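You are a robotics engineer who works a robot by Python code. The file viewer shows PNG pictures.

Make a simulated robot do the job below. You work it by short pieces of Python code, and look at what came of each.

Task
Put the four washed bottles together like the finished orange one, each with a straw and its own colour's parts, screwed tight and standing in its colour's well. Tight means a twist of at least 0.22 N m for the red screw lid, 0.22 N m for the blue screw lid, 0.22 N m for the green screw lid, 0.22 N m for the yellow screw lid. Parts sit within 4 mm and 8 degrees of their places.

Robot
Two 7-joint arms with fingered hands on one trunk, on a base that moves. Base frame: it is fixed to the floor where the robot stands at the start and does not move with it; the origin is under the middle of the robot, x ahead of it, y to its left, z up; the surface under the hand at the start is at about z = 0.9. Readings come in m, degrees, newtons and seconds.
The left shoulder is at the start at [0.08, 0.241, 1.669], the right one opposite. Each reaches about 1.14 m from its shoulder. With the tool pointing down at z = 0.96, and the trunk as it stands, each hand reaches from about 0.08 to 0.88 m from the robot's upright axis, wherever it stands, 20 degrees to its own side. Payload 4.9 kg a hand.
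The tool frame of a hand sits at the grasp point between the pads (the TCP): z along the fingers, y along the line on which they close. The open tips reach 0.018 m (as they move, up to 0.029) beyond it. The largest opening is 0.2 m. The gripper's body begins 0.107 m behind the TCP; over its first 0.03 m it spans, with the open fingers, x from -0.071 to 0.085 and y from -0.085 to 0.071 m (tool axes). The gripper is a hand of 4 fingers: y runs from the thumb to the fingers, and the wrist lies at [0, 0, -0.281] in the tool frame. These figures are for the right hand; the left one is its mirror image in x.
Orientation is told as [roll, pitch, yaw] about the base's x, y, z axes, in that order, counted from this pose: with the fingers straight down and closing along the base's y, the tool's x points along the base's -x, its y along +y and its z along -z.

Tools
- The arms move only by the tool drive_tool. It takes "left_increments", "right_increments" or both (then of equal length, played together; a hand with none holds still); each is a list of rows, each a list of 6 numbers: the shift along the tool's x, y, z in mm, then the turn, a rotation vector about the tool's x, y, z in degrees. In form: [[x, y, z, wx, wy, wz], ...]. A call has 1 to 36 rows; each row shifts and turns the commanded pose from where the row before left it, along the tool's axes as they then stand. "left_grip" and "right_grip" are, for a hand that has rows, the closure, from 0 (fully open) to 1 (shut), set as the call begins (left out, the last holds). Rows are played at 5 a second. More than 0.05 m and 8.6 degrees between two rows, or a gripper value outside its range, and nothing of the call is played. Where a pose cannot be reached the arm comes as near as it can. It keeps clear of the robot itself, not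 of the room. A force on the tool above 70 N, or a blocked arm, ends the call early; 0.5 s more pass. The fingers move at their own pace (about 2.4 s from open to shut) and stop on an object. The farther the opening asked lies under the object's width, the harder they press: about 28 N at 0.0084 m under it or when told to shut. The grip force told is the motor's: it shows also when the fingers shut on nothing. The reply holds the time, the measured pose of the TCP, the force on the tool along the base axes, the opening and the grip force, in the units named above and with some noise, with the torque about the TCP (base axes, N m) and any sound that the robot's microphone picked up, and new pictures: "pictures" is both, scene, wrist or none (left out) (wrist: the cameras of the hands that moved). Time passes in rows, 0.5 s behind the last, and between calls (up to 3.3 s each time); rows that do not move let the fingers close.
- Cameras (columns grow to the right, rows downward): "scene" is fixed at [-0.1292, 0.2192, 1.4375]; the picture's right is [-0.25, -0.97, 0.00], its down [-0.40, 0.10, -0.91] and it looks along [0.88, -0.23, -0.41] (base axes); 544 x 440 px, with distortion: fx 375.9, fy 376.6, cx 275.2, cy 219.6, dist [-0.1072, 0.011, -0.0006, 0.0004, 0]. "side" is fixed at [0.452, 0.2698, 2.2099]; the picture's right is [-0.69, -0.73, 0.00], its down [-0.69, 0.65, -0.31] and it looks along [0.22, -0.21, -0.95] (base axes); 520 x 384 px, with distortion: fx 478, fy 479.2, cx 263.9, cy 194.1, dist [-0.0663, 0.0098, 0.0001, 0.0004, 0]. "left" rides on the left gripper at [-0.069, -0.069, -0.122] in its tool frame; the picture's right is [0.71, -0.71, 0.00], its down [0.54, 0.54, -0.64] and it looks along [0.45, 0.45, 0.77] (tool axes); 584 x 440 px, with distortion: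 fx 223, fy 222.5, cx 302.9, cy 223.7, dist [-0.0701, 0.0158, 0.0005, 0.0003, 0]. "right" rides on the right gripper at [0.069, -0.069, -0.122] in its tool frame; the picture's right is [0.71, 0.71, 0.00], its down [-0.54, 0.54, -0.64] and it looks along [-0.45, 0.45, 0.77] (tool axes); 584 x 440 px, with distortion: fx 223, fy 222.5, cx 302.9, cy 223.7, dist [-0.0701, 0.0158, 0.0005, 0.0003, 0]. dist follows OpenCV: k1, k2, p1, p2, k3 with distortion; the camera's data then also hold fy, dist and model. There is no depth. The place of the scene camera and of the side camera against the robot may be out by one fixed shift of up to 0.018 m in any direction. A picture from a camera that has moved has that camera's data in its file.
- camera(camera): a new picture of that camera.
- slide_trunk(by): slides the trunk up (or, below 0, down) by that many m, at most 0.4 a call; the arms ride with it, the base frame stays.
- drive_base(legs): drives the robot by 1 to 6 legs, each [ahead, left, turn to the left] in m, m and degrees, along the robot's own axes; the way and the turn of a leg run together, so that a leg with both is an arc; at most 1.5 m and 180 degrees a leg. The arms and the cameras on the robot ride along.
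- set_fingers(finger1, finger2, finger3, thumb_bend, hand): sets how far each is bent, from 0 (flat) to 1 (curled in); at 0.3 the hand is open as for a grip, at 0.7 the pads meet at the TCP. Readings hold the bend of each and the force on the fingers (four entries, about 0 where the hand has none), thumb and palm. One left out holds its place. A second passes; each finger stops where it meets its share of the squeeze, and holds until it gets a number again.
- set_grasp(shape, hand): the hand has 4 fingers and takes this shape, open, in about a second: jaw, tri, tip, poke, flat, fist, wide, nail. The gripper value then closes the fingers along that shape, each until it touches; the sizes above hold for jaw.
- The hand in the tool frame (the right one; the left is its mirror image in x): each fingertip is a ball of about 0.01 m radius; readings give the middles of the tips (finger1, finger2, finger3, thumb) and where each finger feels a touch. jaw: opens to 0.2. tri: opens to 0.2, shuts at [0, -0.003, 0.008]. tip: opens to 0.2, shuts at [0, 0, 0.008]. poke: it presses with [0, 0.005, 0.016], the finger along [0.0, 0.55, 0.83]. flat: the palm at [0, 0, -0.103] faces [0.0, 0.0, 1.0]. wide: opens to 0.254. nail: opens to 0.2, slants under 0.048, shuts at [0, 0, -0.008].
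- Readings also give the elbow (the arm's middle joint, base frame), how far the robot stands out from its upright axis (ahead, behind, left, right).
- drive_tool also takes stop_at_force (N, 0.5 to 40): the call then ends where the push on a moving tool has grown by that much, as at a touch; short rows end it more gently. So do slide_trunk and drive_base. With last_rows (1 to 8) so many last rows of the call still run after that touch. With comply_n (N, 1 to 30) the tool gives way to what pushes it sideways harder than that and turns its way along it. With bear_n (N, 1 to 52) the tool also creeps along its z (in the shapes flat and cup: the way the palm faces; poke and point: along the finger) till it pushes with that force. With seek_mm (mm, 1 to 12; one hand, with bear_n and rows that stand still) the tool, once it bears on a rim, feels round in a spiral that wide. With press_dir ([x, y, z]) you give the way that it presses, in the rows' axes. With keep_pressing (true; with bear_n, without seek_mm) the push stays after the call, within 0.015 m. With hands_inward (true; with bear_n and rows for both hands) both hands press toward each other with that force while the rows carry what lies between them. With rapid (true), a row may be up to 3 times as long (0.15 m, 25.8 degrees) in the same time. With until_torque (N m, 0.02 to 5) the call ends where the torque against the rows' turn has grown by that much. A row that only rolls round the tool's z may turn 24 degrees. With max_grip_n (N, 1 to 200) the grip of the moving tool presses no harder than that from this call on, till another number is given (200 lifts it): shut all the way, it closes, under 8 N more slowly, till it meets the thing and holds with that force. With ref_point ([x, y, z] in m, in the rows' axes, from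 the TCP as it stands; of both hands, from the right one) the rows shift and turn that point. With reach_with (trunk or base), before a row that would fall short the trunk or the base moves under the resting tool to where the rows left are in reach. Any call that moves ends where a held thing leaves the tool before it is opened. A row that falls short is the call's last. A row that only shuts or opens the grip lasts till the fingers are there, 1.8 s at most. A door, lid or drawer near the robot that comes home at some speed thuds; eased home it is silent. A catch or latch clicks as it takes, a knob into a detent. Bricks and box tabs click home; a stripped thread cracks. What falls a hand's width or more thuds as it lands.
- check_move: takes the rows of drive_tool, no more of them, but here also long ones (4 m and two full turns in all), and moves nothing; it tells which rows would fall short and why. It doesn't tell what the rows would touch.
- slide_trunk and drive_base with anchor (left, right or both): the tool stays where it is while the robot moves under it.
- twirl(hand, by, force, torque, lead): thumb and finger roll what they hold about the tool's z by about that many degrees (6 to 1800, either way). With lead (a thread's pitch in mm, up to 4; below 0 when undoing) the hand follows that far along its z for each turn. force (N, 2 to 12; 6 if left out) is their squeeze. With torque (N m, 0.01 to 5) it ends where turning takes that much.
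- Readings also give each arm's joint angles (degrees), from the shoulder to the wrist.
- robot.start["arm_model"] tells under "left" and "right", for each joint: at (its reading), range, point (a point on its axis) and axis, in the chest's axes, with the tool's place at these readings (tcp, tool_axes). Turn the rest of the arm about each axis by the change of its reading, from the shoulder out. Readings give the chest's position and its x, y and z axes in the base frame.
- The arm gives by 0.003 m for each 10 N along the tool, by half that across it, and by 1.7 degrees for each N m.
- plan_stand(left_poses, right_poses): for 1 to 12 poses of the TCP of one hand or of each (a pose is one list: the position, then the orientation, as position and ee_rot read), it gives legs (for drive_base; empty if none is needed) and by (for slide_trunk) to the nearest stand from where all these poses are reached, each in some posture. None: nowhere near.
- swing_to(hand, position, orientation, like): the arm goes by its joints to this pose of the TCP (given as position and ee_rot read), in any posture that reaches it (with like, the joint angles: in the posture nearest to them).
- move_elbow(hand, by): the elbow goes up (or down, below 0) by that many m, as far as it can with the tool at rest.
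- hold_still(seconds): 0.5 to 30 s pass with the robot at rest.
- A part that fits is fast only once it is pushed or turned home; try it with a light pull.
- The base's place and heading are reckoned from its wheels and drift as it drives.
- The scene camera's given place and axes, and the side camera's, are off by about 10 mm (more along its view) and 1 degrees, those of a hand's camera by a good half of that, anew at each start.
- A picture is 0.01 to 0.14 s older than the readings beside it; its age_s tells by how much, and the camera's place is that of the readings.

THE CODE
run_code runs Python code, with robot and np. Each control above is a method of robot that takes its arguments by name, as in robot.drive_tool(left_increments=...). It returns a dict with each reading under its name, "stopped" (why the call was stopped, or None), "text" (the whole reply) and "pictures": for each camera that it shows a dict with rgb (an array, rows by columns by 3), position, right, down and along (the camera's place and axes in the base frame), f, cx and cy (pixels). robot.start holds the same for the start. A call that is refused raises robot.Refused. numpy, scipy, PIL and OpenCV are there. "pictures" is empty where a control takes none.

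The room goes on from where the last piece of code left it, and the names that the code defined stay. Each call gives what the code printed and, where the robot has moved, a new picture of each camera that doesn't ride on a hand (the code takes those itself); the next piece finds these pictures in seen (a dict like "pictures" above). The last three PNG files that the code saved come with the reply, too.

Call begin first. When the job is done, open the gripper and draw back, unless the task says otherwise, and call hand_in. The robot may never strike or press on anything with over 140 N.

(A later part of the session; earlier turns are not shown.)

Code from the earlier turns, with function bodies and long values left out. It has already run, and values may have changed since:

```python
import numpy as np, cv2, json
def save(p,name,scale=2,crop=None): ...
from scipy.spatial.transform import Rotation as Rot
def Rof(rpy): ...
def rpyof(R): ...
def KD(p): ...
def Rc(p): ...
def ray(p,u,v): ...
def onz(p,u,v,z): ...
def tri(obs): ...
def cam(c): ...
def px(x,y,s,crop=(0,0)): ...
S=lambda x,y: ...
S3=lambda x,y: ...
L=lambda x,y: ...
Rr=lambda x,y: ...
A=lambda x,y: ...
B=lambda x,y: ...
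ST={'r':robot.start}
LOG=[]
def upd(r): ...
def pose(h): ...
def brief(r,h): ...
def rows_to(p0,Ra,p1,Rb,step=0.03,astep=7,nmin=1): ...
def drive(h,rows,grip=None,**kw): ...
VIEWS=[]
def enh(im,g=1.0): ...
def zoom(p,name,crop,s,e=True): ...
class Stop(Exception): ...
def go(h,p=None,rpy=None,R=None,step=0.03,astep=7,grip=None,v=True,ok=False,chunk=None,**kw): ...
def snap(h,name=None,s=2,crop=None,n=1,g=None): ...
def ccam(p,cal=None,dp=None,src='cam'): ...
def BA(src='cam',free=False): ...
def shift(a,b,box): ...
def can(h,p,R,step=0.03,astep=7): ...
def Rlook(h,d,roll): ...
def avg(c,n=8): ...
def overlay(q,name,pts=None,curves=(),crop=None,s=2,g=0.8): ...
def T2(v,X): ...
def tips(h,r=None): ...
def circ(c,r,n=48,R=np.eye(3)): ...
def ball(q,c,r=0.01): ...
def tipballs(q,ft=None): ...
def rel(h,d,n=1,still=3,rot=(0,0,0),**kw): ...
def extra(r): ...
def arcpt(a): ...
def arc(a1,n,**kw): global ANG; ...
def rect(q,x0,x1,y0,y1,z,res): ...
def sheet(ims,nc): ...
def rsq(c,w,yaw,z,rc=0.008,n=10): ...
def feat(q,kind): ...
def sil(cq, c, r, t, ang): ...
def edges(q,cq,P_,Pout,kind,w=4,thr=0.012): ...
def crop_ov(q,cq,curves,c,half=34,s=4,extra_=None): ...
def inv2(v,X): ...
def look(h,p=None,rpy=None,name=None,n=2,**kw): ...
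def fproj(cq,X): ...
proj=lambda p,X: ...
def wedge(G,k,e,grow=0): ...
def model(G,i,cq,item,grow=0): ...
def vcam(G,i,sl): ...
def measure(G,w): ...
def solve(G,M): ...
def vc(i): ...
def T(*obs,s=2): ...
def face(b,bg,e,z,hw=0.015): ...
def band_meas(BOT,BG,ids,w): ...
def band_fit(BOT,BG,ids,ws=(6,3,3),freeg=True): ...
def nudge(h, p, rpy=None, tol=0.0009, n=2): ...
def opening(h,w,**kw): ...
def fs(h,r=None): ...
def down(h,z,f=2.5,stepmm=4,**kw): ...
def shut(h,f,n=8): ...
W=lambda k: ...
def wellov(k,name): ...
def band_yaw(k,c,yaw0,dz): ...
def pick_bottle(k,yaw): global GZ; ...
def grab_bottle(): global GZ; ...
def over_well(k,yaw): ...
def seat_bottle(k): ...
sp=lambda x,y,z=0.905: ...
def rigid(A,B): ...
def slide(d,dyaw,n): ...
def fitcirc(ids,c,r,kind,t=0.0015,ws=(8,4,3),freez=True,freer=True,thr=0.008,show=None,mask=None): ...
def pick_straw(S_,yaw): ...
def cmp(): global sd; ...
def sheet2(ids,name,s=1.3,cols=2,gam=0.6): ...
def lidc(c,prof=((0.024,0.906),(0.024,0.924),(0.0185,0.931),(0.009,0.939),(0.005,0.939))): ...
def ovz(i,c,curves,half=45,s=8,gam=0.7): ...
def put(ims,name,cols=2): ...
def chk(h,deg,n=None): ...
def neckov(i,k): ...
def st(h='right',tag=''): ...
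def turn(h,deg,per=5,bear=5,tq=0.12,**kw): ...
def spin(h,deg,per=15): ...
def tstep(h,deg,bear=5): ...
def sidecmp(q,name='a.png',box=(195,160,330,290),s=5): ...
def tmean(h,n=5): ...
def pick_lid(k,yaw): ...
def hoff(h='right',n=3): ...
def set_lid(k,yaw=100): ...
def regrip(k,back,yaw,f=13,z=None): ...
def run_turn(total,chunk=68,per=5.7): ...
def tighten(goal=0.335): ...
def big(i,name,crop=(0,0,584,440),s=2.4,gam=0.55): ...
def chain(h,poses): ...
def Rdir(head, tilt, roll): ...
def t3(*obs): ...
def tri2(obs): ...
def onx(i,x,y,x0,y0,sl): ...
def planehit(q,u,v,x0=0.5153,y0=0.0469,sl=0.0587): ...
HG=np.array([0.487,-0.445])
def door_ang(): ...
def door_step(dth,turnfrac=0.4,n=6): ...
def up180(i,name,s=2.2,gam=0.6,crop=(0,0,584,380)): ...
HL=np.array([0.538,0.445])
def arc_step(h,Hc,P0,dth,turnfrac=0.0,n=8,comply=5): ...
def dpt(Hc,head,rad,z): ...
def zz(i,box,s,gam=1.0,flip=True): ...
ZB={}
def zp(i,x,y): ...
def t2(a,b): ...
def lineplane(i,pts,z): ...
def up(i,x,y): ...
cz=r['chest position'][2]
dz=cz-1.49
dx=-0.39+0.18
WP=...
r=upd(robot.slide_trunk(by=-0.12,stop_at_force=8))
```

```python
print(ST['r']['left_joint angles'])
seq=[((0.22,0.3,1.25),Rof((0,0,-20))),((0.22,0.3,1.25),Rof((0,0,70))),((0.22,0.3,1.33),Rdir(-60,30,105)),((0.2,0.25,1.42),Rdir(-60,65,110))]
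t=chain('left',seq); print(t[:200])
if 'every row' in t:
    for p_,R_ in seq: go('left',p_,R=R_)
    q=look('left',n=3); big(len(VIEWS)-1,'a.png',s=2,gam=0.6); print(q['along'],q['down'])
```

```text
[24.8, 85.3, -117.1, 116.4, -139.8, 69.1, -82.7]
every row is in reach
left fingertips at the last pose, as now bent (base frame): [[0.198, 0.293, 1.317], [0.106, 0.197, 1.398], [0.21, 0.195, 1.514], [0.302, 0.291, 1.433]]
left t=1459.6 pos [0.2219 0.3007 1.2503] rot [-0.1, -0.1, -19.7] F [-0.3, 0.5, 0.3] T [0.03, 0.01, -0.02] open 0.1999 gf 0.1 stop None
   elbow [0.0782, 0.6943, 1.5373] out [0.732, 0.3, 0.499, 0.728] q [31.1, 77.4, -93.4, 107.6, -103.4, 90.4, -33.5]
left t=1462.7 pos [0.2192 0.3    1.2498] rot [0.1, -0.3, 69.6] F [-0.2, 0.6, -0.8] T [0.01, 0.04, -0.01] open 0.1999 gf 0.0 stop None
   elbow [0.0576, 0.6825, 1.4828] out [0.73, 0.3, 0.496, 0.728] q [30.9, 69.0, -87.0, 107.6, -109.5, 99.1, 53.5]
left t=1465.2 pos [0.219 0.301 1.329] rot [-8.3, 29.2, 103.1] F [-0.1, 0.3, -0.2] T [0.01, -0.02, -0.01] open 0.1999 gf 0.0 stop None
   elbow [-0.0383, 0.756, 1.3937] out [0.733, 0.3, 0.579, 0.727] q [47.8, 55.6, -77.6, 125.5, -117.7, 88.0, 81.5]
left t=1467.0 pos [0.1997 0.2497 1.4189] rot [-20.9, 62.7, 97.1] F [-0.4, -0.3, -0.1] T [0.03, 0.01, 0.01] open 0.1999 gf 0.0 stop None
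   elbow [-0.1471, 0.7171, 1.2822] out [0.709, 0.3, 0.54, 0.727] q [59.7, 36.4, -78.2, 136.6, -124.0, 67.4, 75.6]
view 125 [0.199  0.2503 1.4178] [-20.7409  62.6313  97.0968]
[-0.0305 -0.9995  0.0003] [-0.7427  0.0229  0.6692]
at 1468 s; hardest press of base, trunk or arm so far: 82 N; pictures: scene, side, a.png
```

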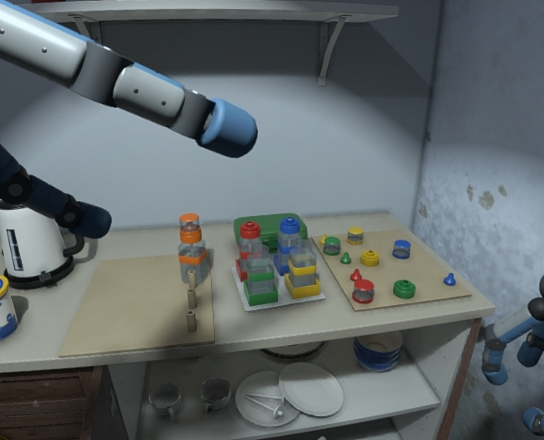

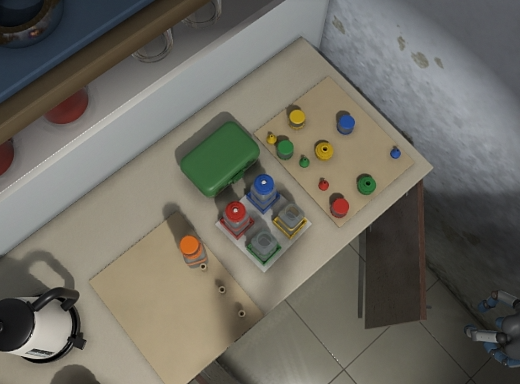

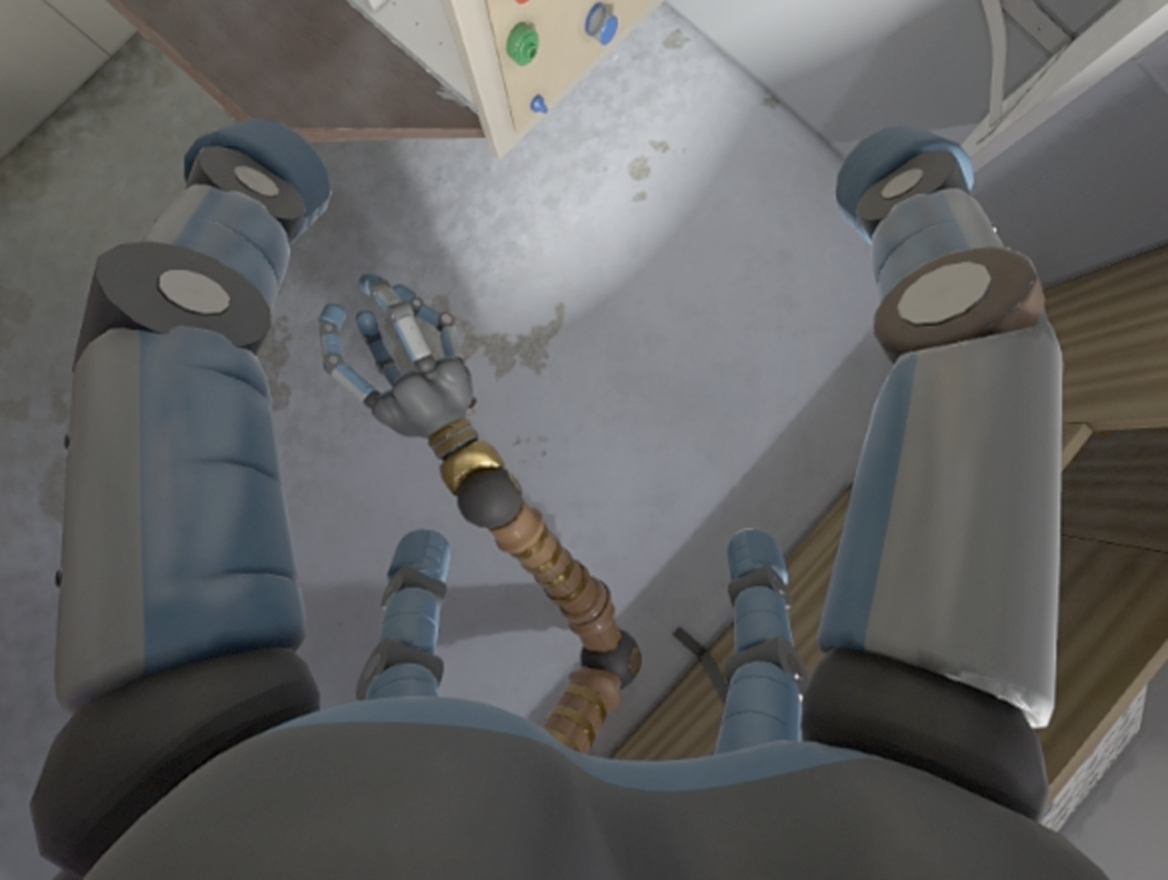

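```python
_upd0=upd
def upd(r):
    x=_upd0(r)
    if r['right_elbow'][2]>1.75 or r['right_elbow'][1]<-0.445 or 'leant' in r['text']: print('GUARD',r['right_elbow'],[l for l in r['text'].split('\n') if 'leant' in l]); raise Stop('guard')
    return x
for p_,R_ in seq[2::-1]: go('left',p_,R=R_,v=False)
opening('left',0.04)
r=upd(robot.slide_trunk(by=-0.13,stop_at_force=8)); print(r['stopped'],pose('left')[0],pose('right')[0],r['right_elbow'],r['chest position'])
go('right',(0.16,-0.15,1.05),(0,0,45),chunk=2)
go('right',(0.19,-0.15,1.2),(0,0,20),chunk=2)
go('right',(0.19,-0.15,1.36),(0,0,0),chunk=2)
```

```text
None [0.2204 0.2999 1.1211] [ 0.1239 -0.1453  0.9683] [-0.0947, -0.371, 1.5693] [-0.3863, 0.256, 1.5081]
right t=1490.1 pos [ 0.1585 -0.1502  1.0484] rot [0.1, 0.0, 44.8] F [0.9, -0.6, 1.0] T [0.0, -0.01, 0.01] open 0.059 gf 0.0 stop None
   elbow [-0.05, -0.3179, 1.6544] out [0.695, 0.3, 0.499, 0.675] q [56.6, 112.6, -137.4, 116.5, 93.4, -38.6, -86.0]
right t=1493.2 pos [ 0.1882 -0.1505  1.2003] rot [-0.4, 0.1, 20.3] F [-0.8, -0.6, 0.4] T [-0.03, -0.01, -0.03] open 0.059 gf 0.1 stop None
   elbow [-0.1298, -0.3697, 1.6451] out [0.695, 0.3, 0.499, 0.725] q [71.0, 109.2, -107.4, 117.0, 99.8, -66.5, -68.7]
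right t=1495.9 pos [ 0.1912 -0.1518  1.3603] rot [0.2, -0.2, 0.0] F [0.1, 0.1, -0.2] T [0.0, 0.0, 0.02] open 0.059 gf 0.0 stop None
   elbow [-0.1645, -0.3776, 1.6597] out [0.695, 0.3, 0.499, 0.731] q [75.8, 109.2, -85.6, 114.0, 109.2, -85.7, -51.2]
at 1496 s; hardest press of base, trunk or arm so far: 82 N; pictures: scene, side
```

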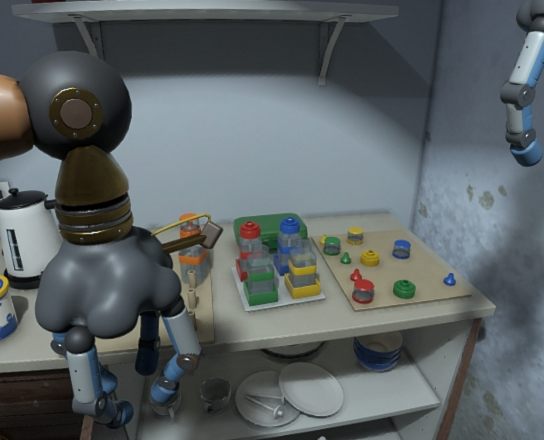

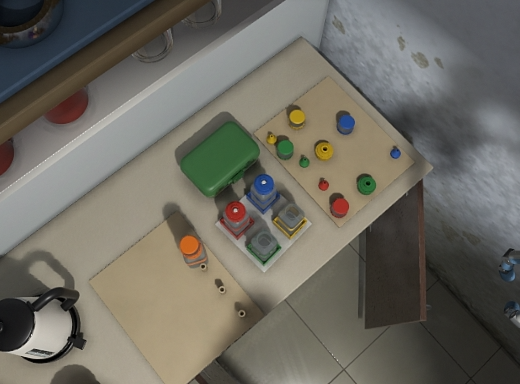

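```python
go('left',(0.13,0.17,1.10),(0,0,-60))
r=upd(robot.slide_trunk(by=-0.375,stop_at_force=8)); print(r['stopped'],pose('left')[0],pose('right')[0],r['left_elbow'],r['chest position'])
r=upd(robot.drive_base(legs=[[0.16,0,0]],stop_at_force=8)); print(r['stopped'],r['robot x, y, heading'],pose('left')[0],pose('right')[0],r['left_elbow'],r['right_elbow'],r['left_joint angles'])
RG=Rdir(-49,42,-49+45)
for roll in (-49+45,-49-45,-49-135):
    RG=Rdir(-49,42,roll); tg=np.array([0.582,0.052,0.56])
    print(roll,chain('left',[((0.40,0.2,0.68),Rdir(-49,25,roll)),(tg-0.1*RG[:,2],RG),(tg,RG)])[:200].replace('\n',' '))
```

```text
left t=1497.6 pos [0.1306 0.1697 1.0972] rot [0.2, -0.3, -60.0] F [0.4, -0.4, 0.1] T [-0.01, -0.03, 0.01] open 0.0397 gf 0.2 stop None
   elbow [0.1137, 0.586, 1.4086] out [0.668, 0.3, 0.382, 0.733] q [16.4, 77.7, -97.0, 110.1, -104.4, 87.6, -55.9]
None [0.131  0.1703 0.7238] [ 0.1912 -0.1505  0.9861] [0.112, 0.5853, 1.0329] [-0.3884, 0.2569, 1.1355]
None [-0.2339, 0.2601, 0.6] [0.2873 0.1726 0.7227] [ 0.3484 -0.1498  0.9849] [0.2737, 0.5875, 1.0321] [-0.0038, -0.3789, 1.2827] [16.1, 77.2, -96.9, 109.6, -104.8, 87.9, -56.2]
-4 every row is in reach left fingertips at the last pose, as now bent (base frame): [[0.614, 0.049, 0.569], [0.593, 0.073, 0.541], [0.561, 0.045, 0.541], [0.582, 0.022, 0.569]]
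-94 every row is in reach left fingertips at the last pose, as now bent (base frame): [[0.582, 0.021, 0.569], [0.614, 0.049, 0.569], [0.593, 0.073, 0.541], [0.562, 0.045, 0.541]]
-184 every row is in reach left fingertips at the last pose, as now bent (base frame): [[0.561, 0.045, 0.541], [0.582, 0.022, 0.569], [0.614, 0.049, 0.569], [0.593, 0.072, 0.541]]
at 1525 s; hardest press of base, trunk or arm so far: 82 N; pictures: scene, side
```

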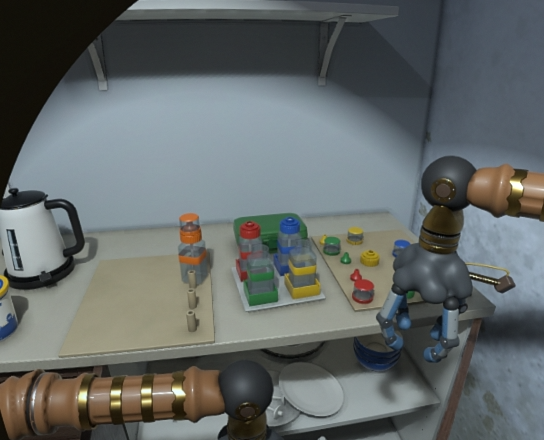

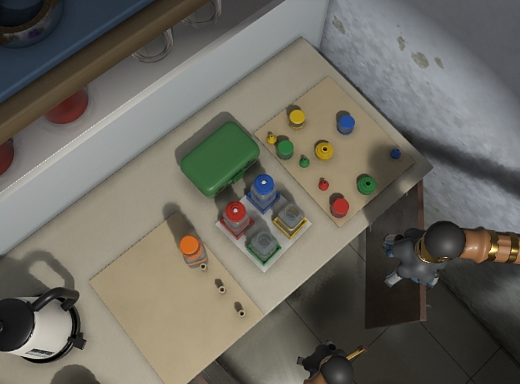

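```python
def segpts(a,b,n=25): return np.linspace(0,1,n)[:,None]*(np.array(b)-np.array(a))+np.array(a)
DOORL=-93.4-88; DOORR=86.6+48
def d_counter(Pn):
    dx=np.maximum(0,(0.497+0.062*(Pn[:,1]-0.103))-Pn[:,0]); dz=np.maximum(0,np.maximum(0.858-Pn[:,2],Pn[:,2]-0.9005)); a=np.hypot(dx,dz)
    dx=np.maximum(0,(0.53+0.062*(Pn[:,1]-0.103))-Pn[:,0]); dz=np.maximum(0,np.maximum(0.835-Pn[:,2],Pn[:,2]-0.9005)); return np.minimum(a,np.hypot(dx,dz))
def d_door(Pn,Hc,head,sgn):
    u=np.array([np.cos(np.radians(head)),np.sin(np.radians(head))]); n=sgn*np.array([-u[1],u[0]])
    s=(Pn[:,:2]-Hc)@u; t=(Pn[:,:2]-Hc)@n
    ds=np.maximum(0,np.maximum(-s,s-0.447)); dt=np.maximum(0,np.maximum(-0.012-t,t-0.045)); dz=np.maximum(0,Pn[:,2]-0.857)
    return np.sqrt(ds**2+dt**2+dz**2)
def clear(h='left',v=True):
    r=ST['r']; p,R=pose(h); w=p-0.281*R[:,2]; e=np.array(r[h+'_elbow']); c=np.array(r['chest position']); ax=np.array(r['chest axes'])
    s=c+0.075*ax[0]+(0.241 if h=='left' else -0.241)*ax[1]
    parts={'hand':(segpts(p-0.11*R[:,2],p-0.14*R[:,2],3),0.08),'wrist':(segpts(p-0.17*R[:,2],w,6),0.045),'fore':(segpts(w,e),np.linspace(0.04,0.06,25)),'upper':(segpts(e,s),0.065)}
    out={}
    for nm,f in (('ctr',d_counter),('dL',lambda X:d_door(X,HL,DOORL,1)),('dR',lambda X:d_door(X,HG,DOORR,-1))):
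        out[nm]=min((float(np.min(f(X)-rr)),k) for k,(X,rr) in parts.items())
    if v: print('clear',{k:(round(a,3),b) for k,(a,b) in out.items()},'elb',e,'q',r[h+'_joint angles'])
    return min(a for a,b in out.values())
def sgo(h,p,R,seg=0.03,aseg=10,f=5,minc=0.015,v=True,step=0.012):
    p0,R0_=pose(h); p=np.array(p,float); w=Rot.from_matrix(R0_.T@R).as_rotvec()
    n=int(max(1,np.ceil(np.linalg.norm(p-p0)/seg),np.ceil(np.degrees(np.linalg.norm(w))/aseg)))
    c0=clear(h,False)
    for k in range(1,n+1):
        kw=dict(stop_at_force=f) if f else {}
        go(h,p0+(p-p0)*k/n,R=R0_@Rot.from_rotvec(w*k/n).as_matrix(),step=step,v=False,**kw)
        c=clear(h,False)
        if c<minc and c<c0+0.001: clear(h); raise Stop('clearance')
        c0=c
    if v: print(np.round(pose(h)[0],4),end=' '); clear(h)
clear()
opening('left',0.05)
RG=Rdir(-49,42,-4); tg=np.array([0.582,0.052,0.56])
sgo('left',(0.38,0.17,0.68),Rdir(-49,30,-30),f=None)
sgo('left',(0.47,0.15,0.645),RG,f=None)
sgo('left',tg-0.09*RG[:,2],RG)
q=look('left',n=3); big(len(VIEWS)-1,'a.png',s=2.3,gam=1.0)
```

```text
clear {'ctr': (0.134, 'hand'), 'dL': (0.112, 'fore'), 'dR': (0.2, 'hand')} elb [0.2737 0.5875 1.0321] q [16.1, 77.2, -96.9, 109.6, -104.8, 87.9, -56.2]
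[0.3798 0.1675 0.679 ] clear {'ctr': (0.1, 'hand'), 'dL': (0.018, 'fore'), 'dR': (0.254, 'hand')} elb [0.1972 0.6826 0.9269] q [32.2, 63.0, -99.8, 114.1, -136.3, 67.9, -34.2]
GUARD [-0.0036, -0.3781, 1.2806] ['the left forearm leant on something, up to 81 N']
Traceback (most recent call last):
  File "code165", line 26, in sgo
    go(h,p0+(p-p0)*k/n,R=R0_@Rot.from_rotvec(w*k/n).as_matrix(),step=step,v=False,**kw)
    ~~^^^^^^^^^^^^^^^^^^^^^^^^^^^^^^^^^^^^^^^^^^^^^^^^^^^^^^^^^^^^^^^^^^^^^^^^^^^^^^^^^
  File "code15", line 17, in go
    r=drive(h,rows[i:i+n],grip,**kw); i+=n
  File "code6", line 6, in drive
    r=upd(robot.drive_tool(**a,**kw)); return r
  File "code163", line 4, in upd
    if r['right_elbow'][2]>1.75 or r['right_elbow'][1]<-0.445 or 'leant' in r['text']: print('GUARD',r['right_elbow'],[l for l in r['text'].split('\n') if 'leant' in l]); raise Stop('guard')
                                                                                                                                                                           ^^^^^^^^^^^^^^^^^^^
Stop: guard
at 1533 s; hardest press of base, trunk or arm so far: 82 N; pictures: scene, side
```

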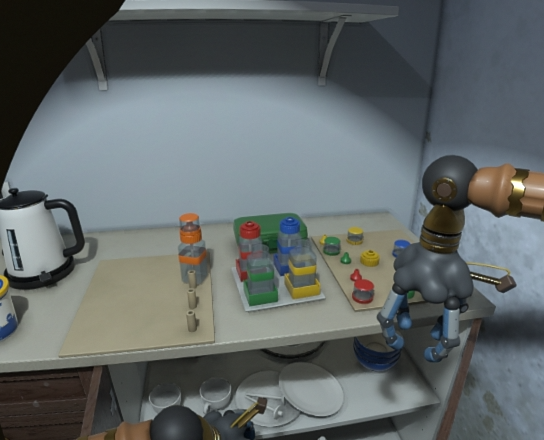

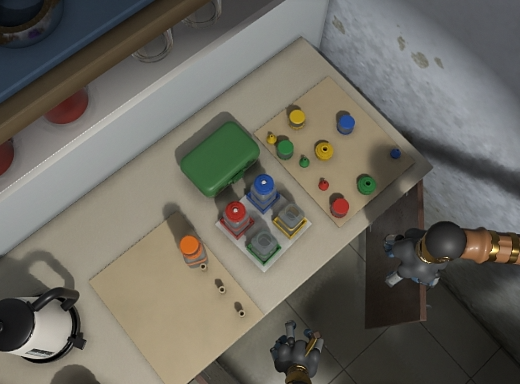

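```python
r=ST['r']; print(r['stopped'], [l for l in r['text'].split('\n') if any(w in l for w in('leant','sound','heard','hardest','stops'))]); print(pose('left')[0]); clear()
r=upd(robot.move_elbow(hand='left',by=0.12)); print(r['stopped'],pose('left')[0]); clear()
```

```text
stopped in row 3 (left hand): the arm was blocked (forearm on something outside); the commanded pose is now the measured one ['the left forearm leant on something, up to 81 N', 'hardest press of base, trunk or arm so far: 82 N', 'stops so far: 4']
[0.3985 0.1634 0.6821]
clear {'ctr': (0.085, 'hand'), 'dL': (0.02, 'fore'), 'dR': (0.261, 'hand')} elb [0.2018 0.6812 0.9352] q [32.0, 64.4, -100.3, 112.2, -136.6, 63.6, -29.6]
None [0.3984 0.1631 0.6821]
clear {'ctr': (0.085, 'hand'), 'dL': (0.055, 'fore'), 'dR': (0.26, 'hand')} elb [0.2497 0.6709 1.0529] q [26.8, 81.5, -112.2, 112.3, -134.0, 50.1, -13.3]
at 1534 s; hardest press of base, trunk or arm so far: 82 N; pictures: scene, side
```

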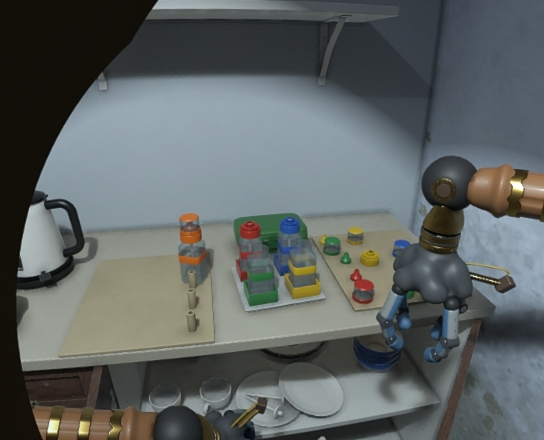

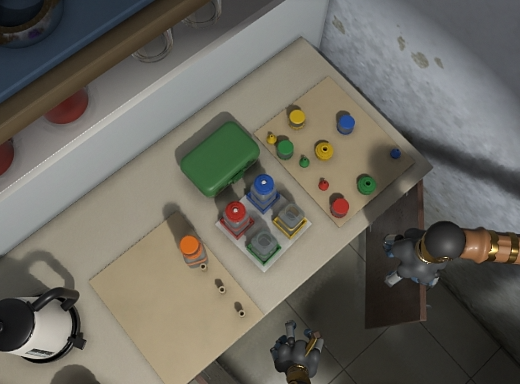

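```python
def clear3(h='left'):
    r=ST['r']; p,R=pose(h); w=p-0.281*R[:,2]; e=np.array(r[h+'_elbow']); c=np.array(r['chest position']); ax=np.array(r['chest axes'])
    s=c+0.075*ax[0]+(0.241 if h=='left' else -0.241)*ax[1]
    X=np.vstack([segpts(p-0.11*R[:,2],p-0.14*R[:,2],3),segpts(p-0.17*R[:,2],w,6),segpts(w,e),segpts(e,s)]); rr=np.r_[[0.08]*3,[0.045]*6,np.linspace(0.04,0.06,25),[0.065]*25]
    return [float(np.min(f-rr)) for f in (d_counter(X),d_door(X,HL,DOORL,1),d_door(X,HG,DOORR,-1))]
def sgo(h,p,R,seg=0.02,aseg=5,f=5,mc=0.025,md=0.05,v=True,step=0.012):
    p0,R0_=pose(h); p=np.array(p,float); w=Rot.from_matrix(R0_.T@R).as_rotvec()
    n=int(max(1,np.ceil(np.linalg.norm(p-p0)/seg),np.ceil(np.degrees(np.linalg.norm(w))/aseg)))
    c0=clear3(h)
    for k in range(1,n+1):
        kw=dict(stop_at_force=f) if f else {}
        go(h,p0+(p-p0)*k/n,R=R0_@Rot.from_rotvec(w*k/n).as_matrix(),step=step,v=False,**kw)
        c=clear3(h)
        if min(c[1:])<md+0.015 and c[0]>mc+0.015:
            upd(robot.move_elbow(hand=h,by=0.04)); c=clear3(h)
        if (c[0]<mc and c[0]<c0[0]+0.0005) or (min(c[1:])<md and min(c[1:])<min(c0[1:])+0.0005): clear(h); raise Stop('clearance')
        c0=c
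    if v: print(np.round(pose(h)[0],4),end=' '); clear(h)
r=upd(robot.slide_trunk(by=0.06,stop_at_force=8)); clear()
r=upd(robot.move_elbow(hand='left',by=0.08)); print(pose('left')[0]); clear()
sgo('left',(0.45,0.14,0.72),Rdir(-49,36,-4),f=None)
```

```text
clear {'ctr': (0.065, 'hand'), 'dL': (0.103, 'hand'), 'dR': (0.262, 'hand')} elb [0.2517 0.6714 1.1126] q [26.8, 81.8, -112.3, 112.4, -133.8, 49.9, -13.2]
[0.3996 0.164  0.7417]
clear {'ctr': (0.065, 'hand'), 'dL': (0.103, 'hand'), 'dR': (0.262, 'hand')} elb [0.2696 0.6357 1.1862] q [21.8, 92.5, -120.4, 112.7, -134.5, 41.1, -1.2]
[0.4495 0.1422 0.7189] clear {'ctr': (0.027, 'hand'), 'dL': (0.094, 'fore'), 'dR': (0.271, 'hand')} elb [0.2627 0.6436 1.1131] q [22.5, 82.6, -114.7, 103.4, -134.6, 41.8, 9.4]
at 1544 s; hardest press of base, trunk or arm so far: 82 N; pictures: scene, side
```

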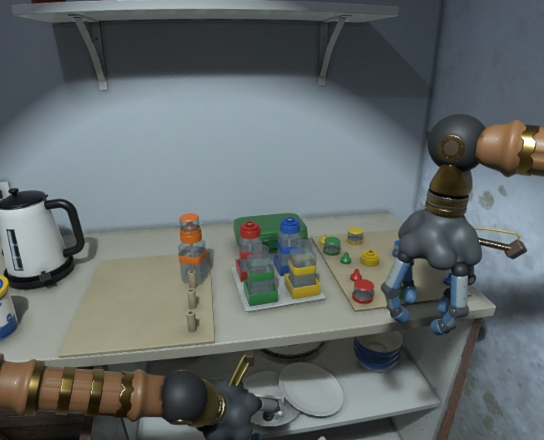

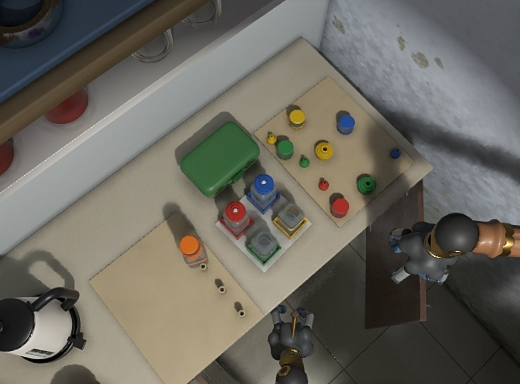

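```python
def clear3(h='left'):
    r=ST['r']; p,R=pose(h); w=p-0.281*R[:,2]; e=np.array(r[h+'_elbow']); c=np.array(r['chest position']); ax=np.array(r['chest axes'])
    s=c+0.075*ax[0]+(0.241 if h=='left' else -0.241)*ax[1]
    cm=p+R@np.array([-0.075 if h=='left' else 0.075,-0.075,-0.128])
    X=np.vstack([cm[None],segpts(p-0.11*R[:,2],p-0.14*R[:,2],3),segpts(p-0.17*R[:,2],w,6),segpts(w,e),segpts(e,s)]); rr=np.r_[0.02,[0.08]*3,[0.045]*6,np.linspace(0.04,0.06,25),[0.065]*25]
    return [float(np.min(f-rr)) for f in (d_counter(X),d_door(X,HL,DOORL,1),d_door(X,HG,DOORR,-1))]
print(clear3())
RG=Rdir(-49,40,-4)
sgo('left',(0.45,0.11,0.635),RG,f=None); print(clear3())
sgo('left',(0.545,0.095,0.63),RG); print(clear3())
q=look('left',n=3); big(len(VIEWS)-1,'a.png',s=2.3,gam=1.0)
```

```text
[0.021186832467924483, 0.09358327744656654, 0.2706028453324466]
clear {'ctr': (0.043, 'hand'), 'dL': (0.063, 'fore'), 'dR': (0.26, 'hand')} elb [0.2584 0.633  1.0773] q [21.7, 78.2, -115.4, 100.6, -140.3, 40.8, 10.7]
Traceback (most recent call last):
  File "code168", line 9, in <module>
    sgo('left',(0.45,0.11,0.635),RG,f=None); print(clear3())
    ~~~^^^^^^^^^^^^^^^^^^^^^^^^^^^^^^^^^^^^
  File "code167", line 16, in sgo
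    if (c[0]<mc and c[0]<c0[0]+0.0005) or (min(c[1:])<md and min(c[1:])<min(c0[1:])+0.0005): clear(h); raise Stop('clearance')
                                                                                                       ^^^^^^^^^^^^^^^^^^^^^^^
Stop: clearance
at 1546 s; hardest press of base, trunk or arm so far: 82 N; pictures: scene, side
```

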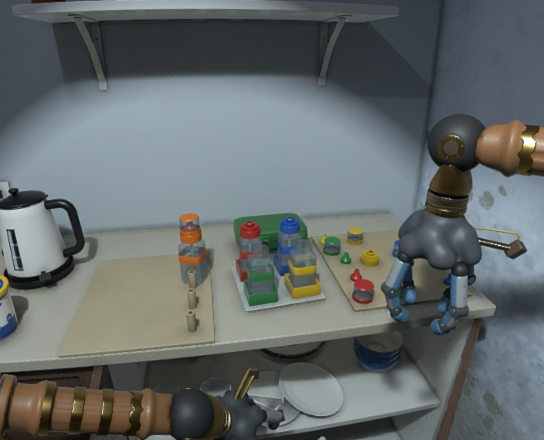

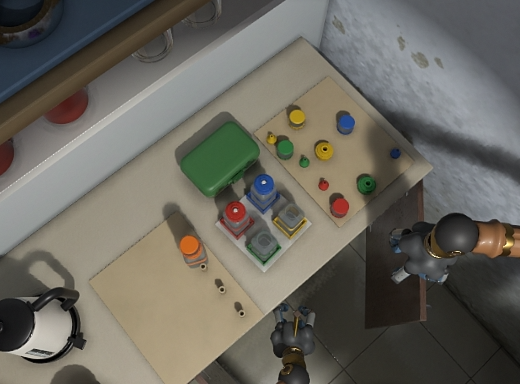

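```python
upd(robot.move_elbow(hand='left',by=0.10)); clear()
p=pose('left')[0]
sgo('left',(0.43,0.12,0.68),RG,f=None,mc=0.015); print(clear3())
sgo('left',(0.45,0.10,0.63),RG,f=None); print(clear3())
upd(robot.move_elbow(hand='left',by=0.06)); clear()
sgo('left',(0.545,0.095,0.625),RG); print(clear3())
q=look('left',n=3); big(len(VIEWS)-1,'a.png',s=2.3,gam=1.0)
```

```text
clear {'ctr': (0.043, 'hand'), 'dL': (0.092, 'fore'), 'dR': (0.26, 'hand')} elb [0.2841 0.5744 1.1784] q [12.9, 92.7, -129.6, 101.0, -146.9, 30.1, 35.7]
[0.4277 0.1197 0.6797] clear {'ctr': (0.071, 'hand'), 'dL': (0.072, 'fore'), 'dR': (0.241, 'hand')} elb [0.2773 0.5969 1.1328] q [16.0, 84.8, -126.1, 101.9, -153.9, 34.9, 33.3]
[0.05191787549785927, 0.0720676109464911, 0.24112619386404754]
[0.4484 0.0986 0.6295] clear {'ctr': (0.084, 'hand'), 'dL': (0.071, 'fore'), 'dR': (0.237, 'hand')} elb [0.2904 0.5178 1.1499] q [5.1, 88.5, -137.0, 92.9, -163.4, 27.1, 54.2]
[0.05881030525530602, 0.07102947674826071, 0.2365196994019929]
clear {'ctr': (0.084, 'hand'), 'dL': (0.071, 'fore'), 'dR': (0.237, 'hand')} elb [0.2902 0.517  1.1503] q [5.0, 88.5, -137.0, 92.9, -163.3, 27.1, 54.1]
clear {'ctr': (0.043, 'hand'), 'dL': (0.067, 'fore'), 'dR': (0.287, 'hand')} elb [0.2839 0.5088 1.1283] q [4.2, 86.0, -134.2, 79.9, -148.4, 18.9, 36.7]
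Traceback (most recent call last):
  File "code169", line 6, in <module>
    sgo('left',(0.545,0.095,0.625),RG); print(clear3())
    ~~~^^^^^^^^^^^^^^^^^^^^^^^^^^^^^^^
  File "code167", line 16, in sgo
    if (c[0]<mc and c[0]<c0[0]+0.0005) or (min(c[1:])<md and min(c[1:])<min(c0[1:])+0.0005): clear(h); raise Stop('clearance')
                                                                                                       ^^^^^^^^^^^^^^^^^^^^^^^
Stop: clearance
at 1559 s; hardest press of base, trunk or arm so far: 82 N; pictures: scene, side
```

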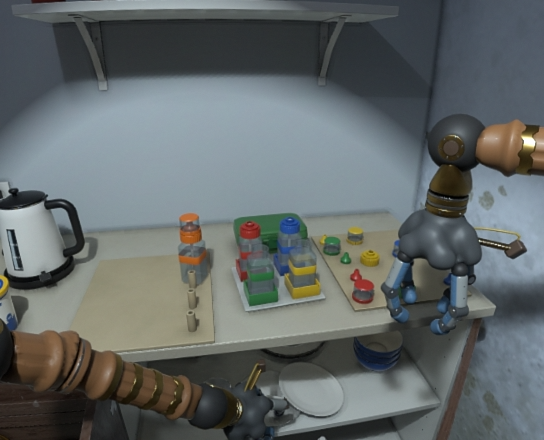

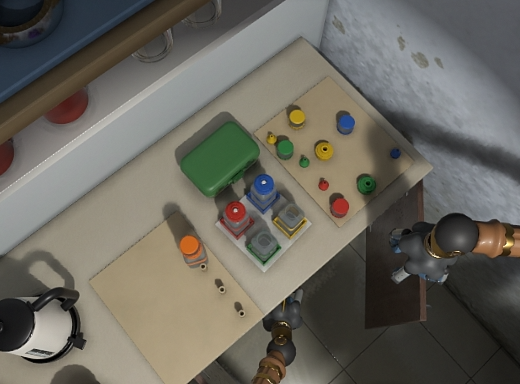

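```python
print(pose('left')[0],clear3())
q=look('left',n=3); big(len(VIEWS)-1,'a.png',s=2.3,gam=1.0)
```

```text
[0.5259 0.096  0.6244] [0.024559011534114144, 0.06681274697782277, 0.2865343827888726]
view 126 [0.5255 0.097  0.6245] [-30.2581 -27.0963   3.335 ]
at 1560 s; hardest press of base, trunk or arm so far: 82 N; pictures: scene, side, a.png
```

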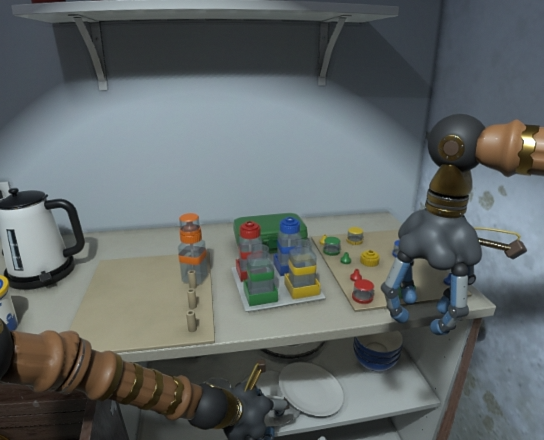

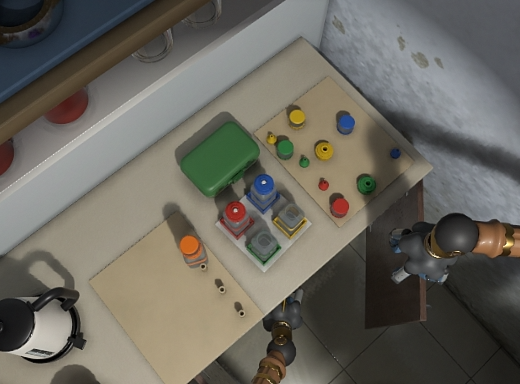

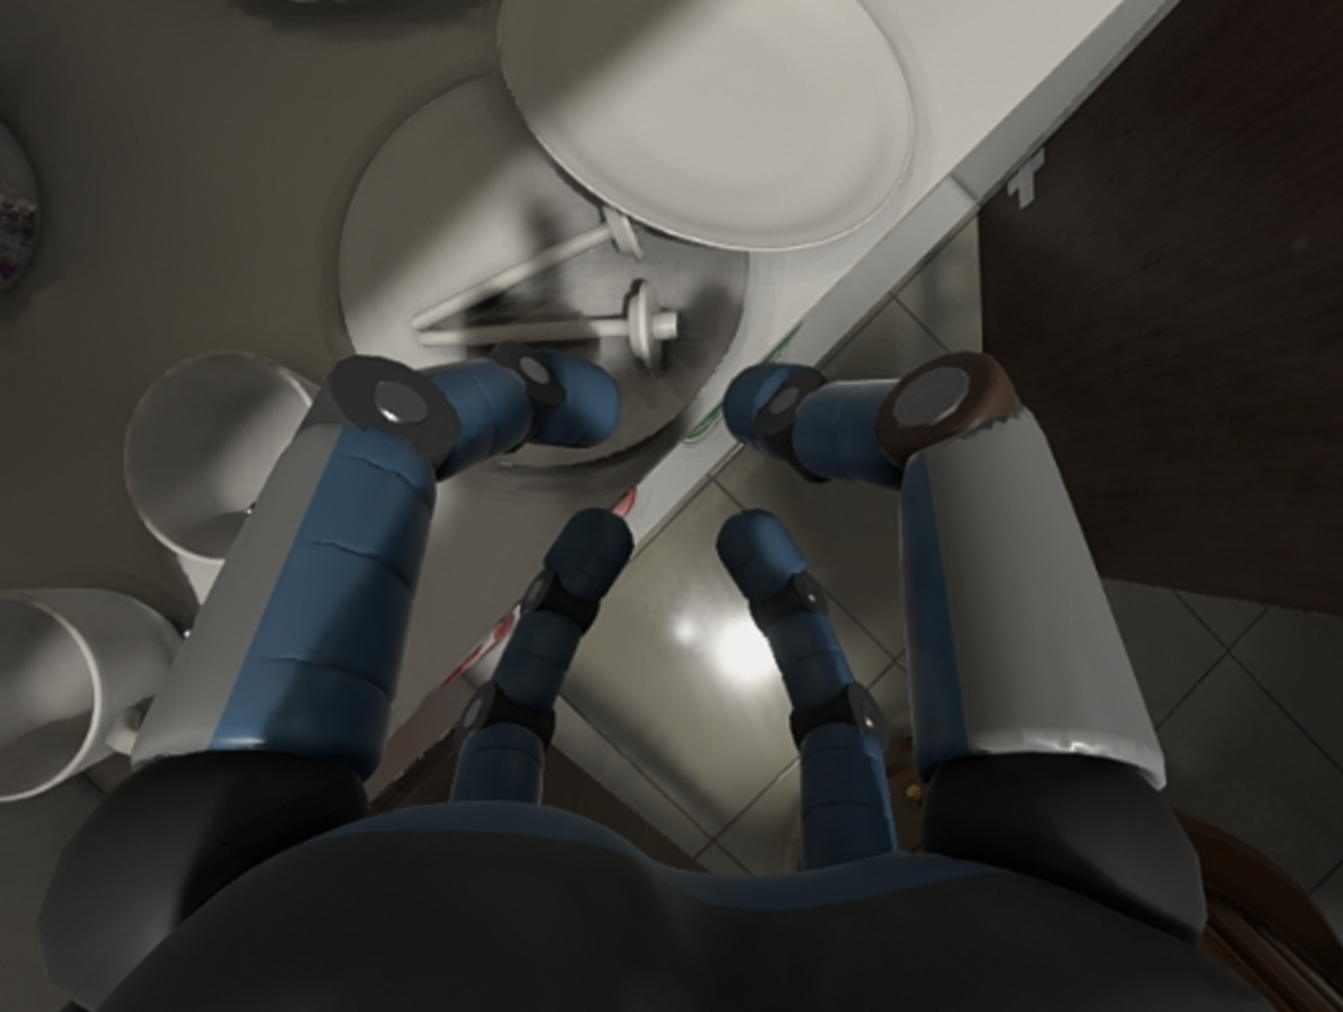

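```python
sgo('left',(0.565,0.115,0.605),RG,mc=0.02)
q=look('left',n=4); ia=len(VIEWS)-1
sgo('left',(0.55,0.06,0.60),RG,mc=0.02)
q=look('left',n=4); ib=len(VIEWS)-1
put([zz(126,(170,70,330,180),7,flip=False),zz(ia,(200,50,360,160),7,flip=False),zz(ib,(130,80,290,190),7,flip=False)][1:],'a.png',1)
put([zz(126,(170,70,330,180),7,flip=False)],'b.png',1)
```

```text
[0.5665 0.1151 0.6053] clear {'ctr': (0.023, 'wrist'), 'dL': (0.056, 'fore'), 'dR': (0.33, 'hand')} elb [0.2897 0.4797 1.137 ] q [-0.2, 87.6, -143.2, 71.9, -160.3, 9.2, 55.8]
view 127 [0.5644 0.1162 0.6035] [-30.7564 -26.8912   3.6144]
[0.5501 0.0608 0.6004] clear {'ctr': (0.039, 'wrist'), 'dL': (0.085, 'fore'), 'dR': (0.279, 'hand')} elb [0.2785 0.4455 1.1167] q [-4.0, 84.4, -139.4, 68.7, -148.2, 12.6, 43.0]
view 128 [0.5513 0.0612 0.5988] [-30.825  -27.2263   3.5769]
at 1571 s; hardest press of base, trunk or arm so far: 82 N; pictures: scene, side, a.png, b.png
```

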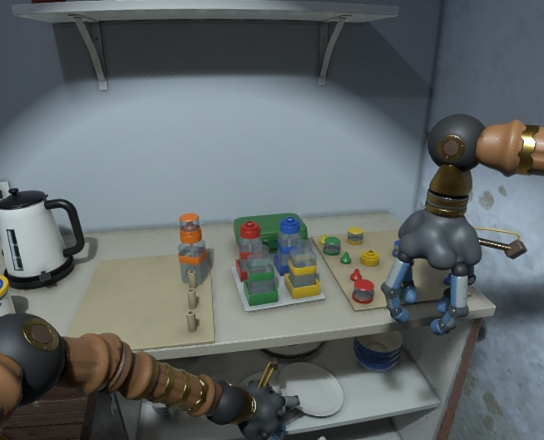

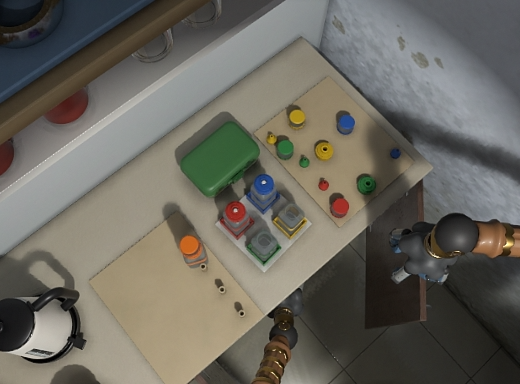

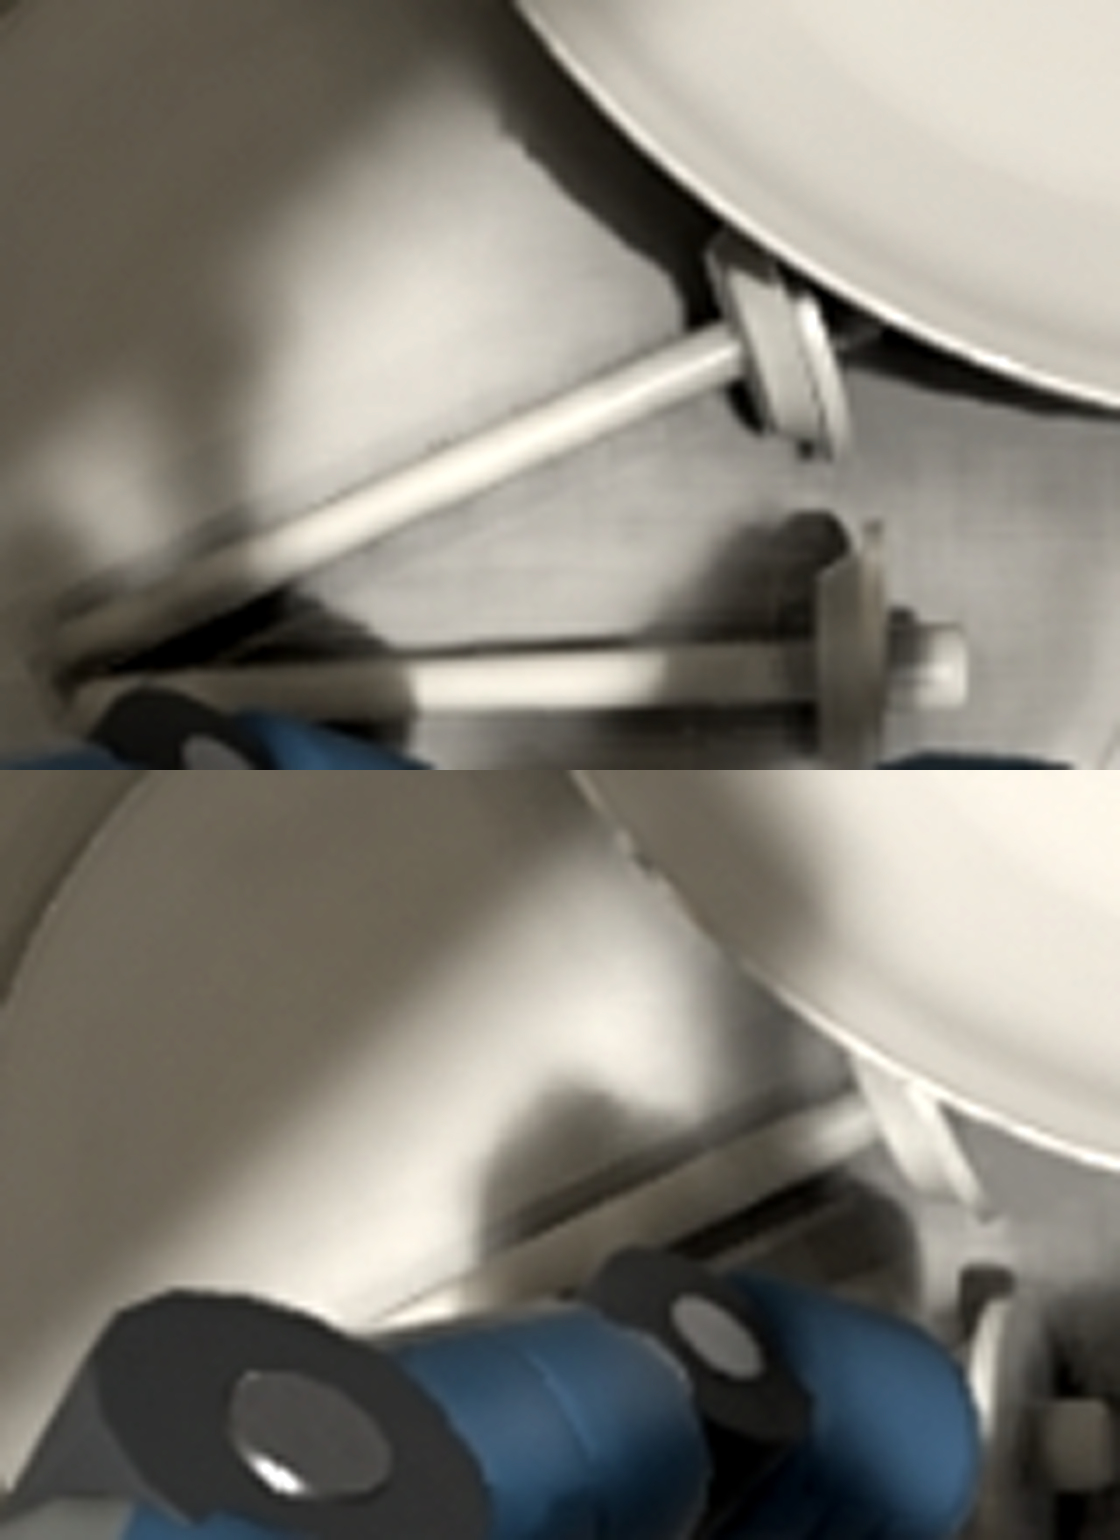

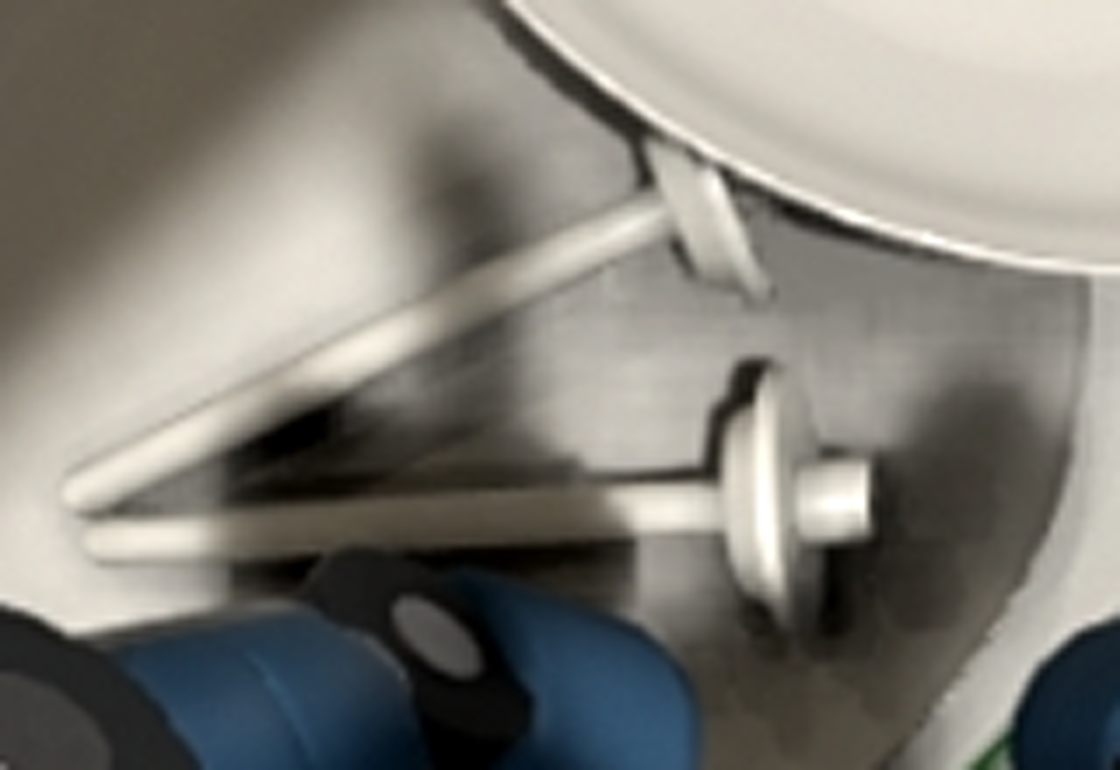

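```python
ZB[127]=((200,50,360,160),7,False); ZB[128]=((130,80,290,190),7,False); ZB[126]=((170,70,330,180),7,False)
N1=tri2([zp(126,866,500),zp(127,967,662),zp(128,1106,672)]); print('nub1',N1)
J2=tri2([zp(126,672,208),zp(127,742,343),zp(128,878,345)]); print('tube2/plug',J2)
J1=tri2([zp(126,730,505),zp(127,820,670)]); print('tube1/plug',J1)
T2_=tri2([zp(126,65,497),zp(127,45,650)]); print('tip2',T2_)
o,d=ray(*zp(126,83,543)); T1_=np.array(o)+np.array(d)*(0.5305-o[2])/d[2]; print('tip1',T1_, np.linalg.norm(T1_-N1))
o,d=ray(*zp(126,63,497)); T2b=np.array(o)+np.array(d)*(0.5305-o[2])/d[2]; print('tip2',T2b)
def frame(u):
    u=u/np.linalg.norm(u); a=np.cross(u,[0,0,1.]); a/=np.linalg.norm(a); return np.c_[a,np.cross(u,a),u]
def strawc(N,Tp,n=36):
    u=(Tp-N)/np.linalg.norm(Tp-N); F=frame(u)
    return [circ(N,0.005,12,F),circ(N+0.011*u,0.0197,n,F),circ(N+0.019*u,0.0155,n,F),segpts(N+0.02*u,Tp,14)]
u2=(T2b-J2)/np.linalg.norm(T2b-J2); N2=J2-0.019*u2
cur=strawc(N1,T1_)+strawc(N2,T2b)
put([ovz(i,(0.615,0.05,0.545),cur,65,5,1.0) for i in (126,127,128,124)],'a.png')
```

```text
nub1 [0.5804 0.0351 0.5501]
tube2/plug [0.6324 0.0214 0.5499]
tube1/plug [0.5935 0.0504 0.5541]
tip2 [0.6911 0.1164 0.5221]
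tip1 [0.6774 0.12   0.5305] 0.13035341806662384
tip2 [0.6851 0.1165 0.5305]
at 1571 s; hardest press of base, trunk or arm so far: 82 N; pictures: a.png
```

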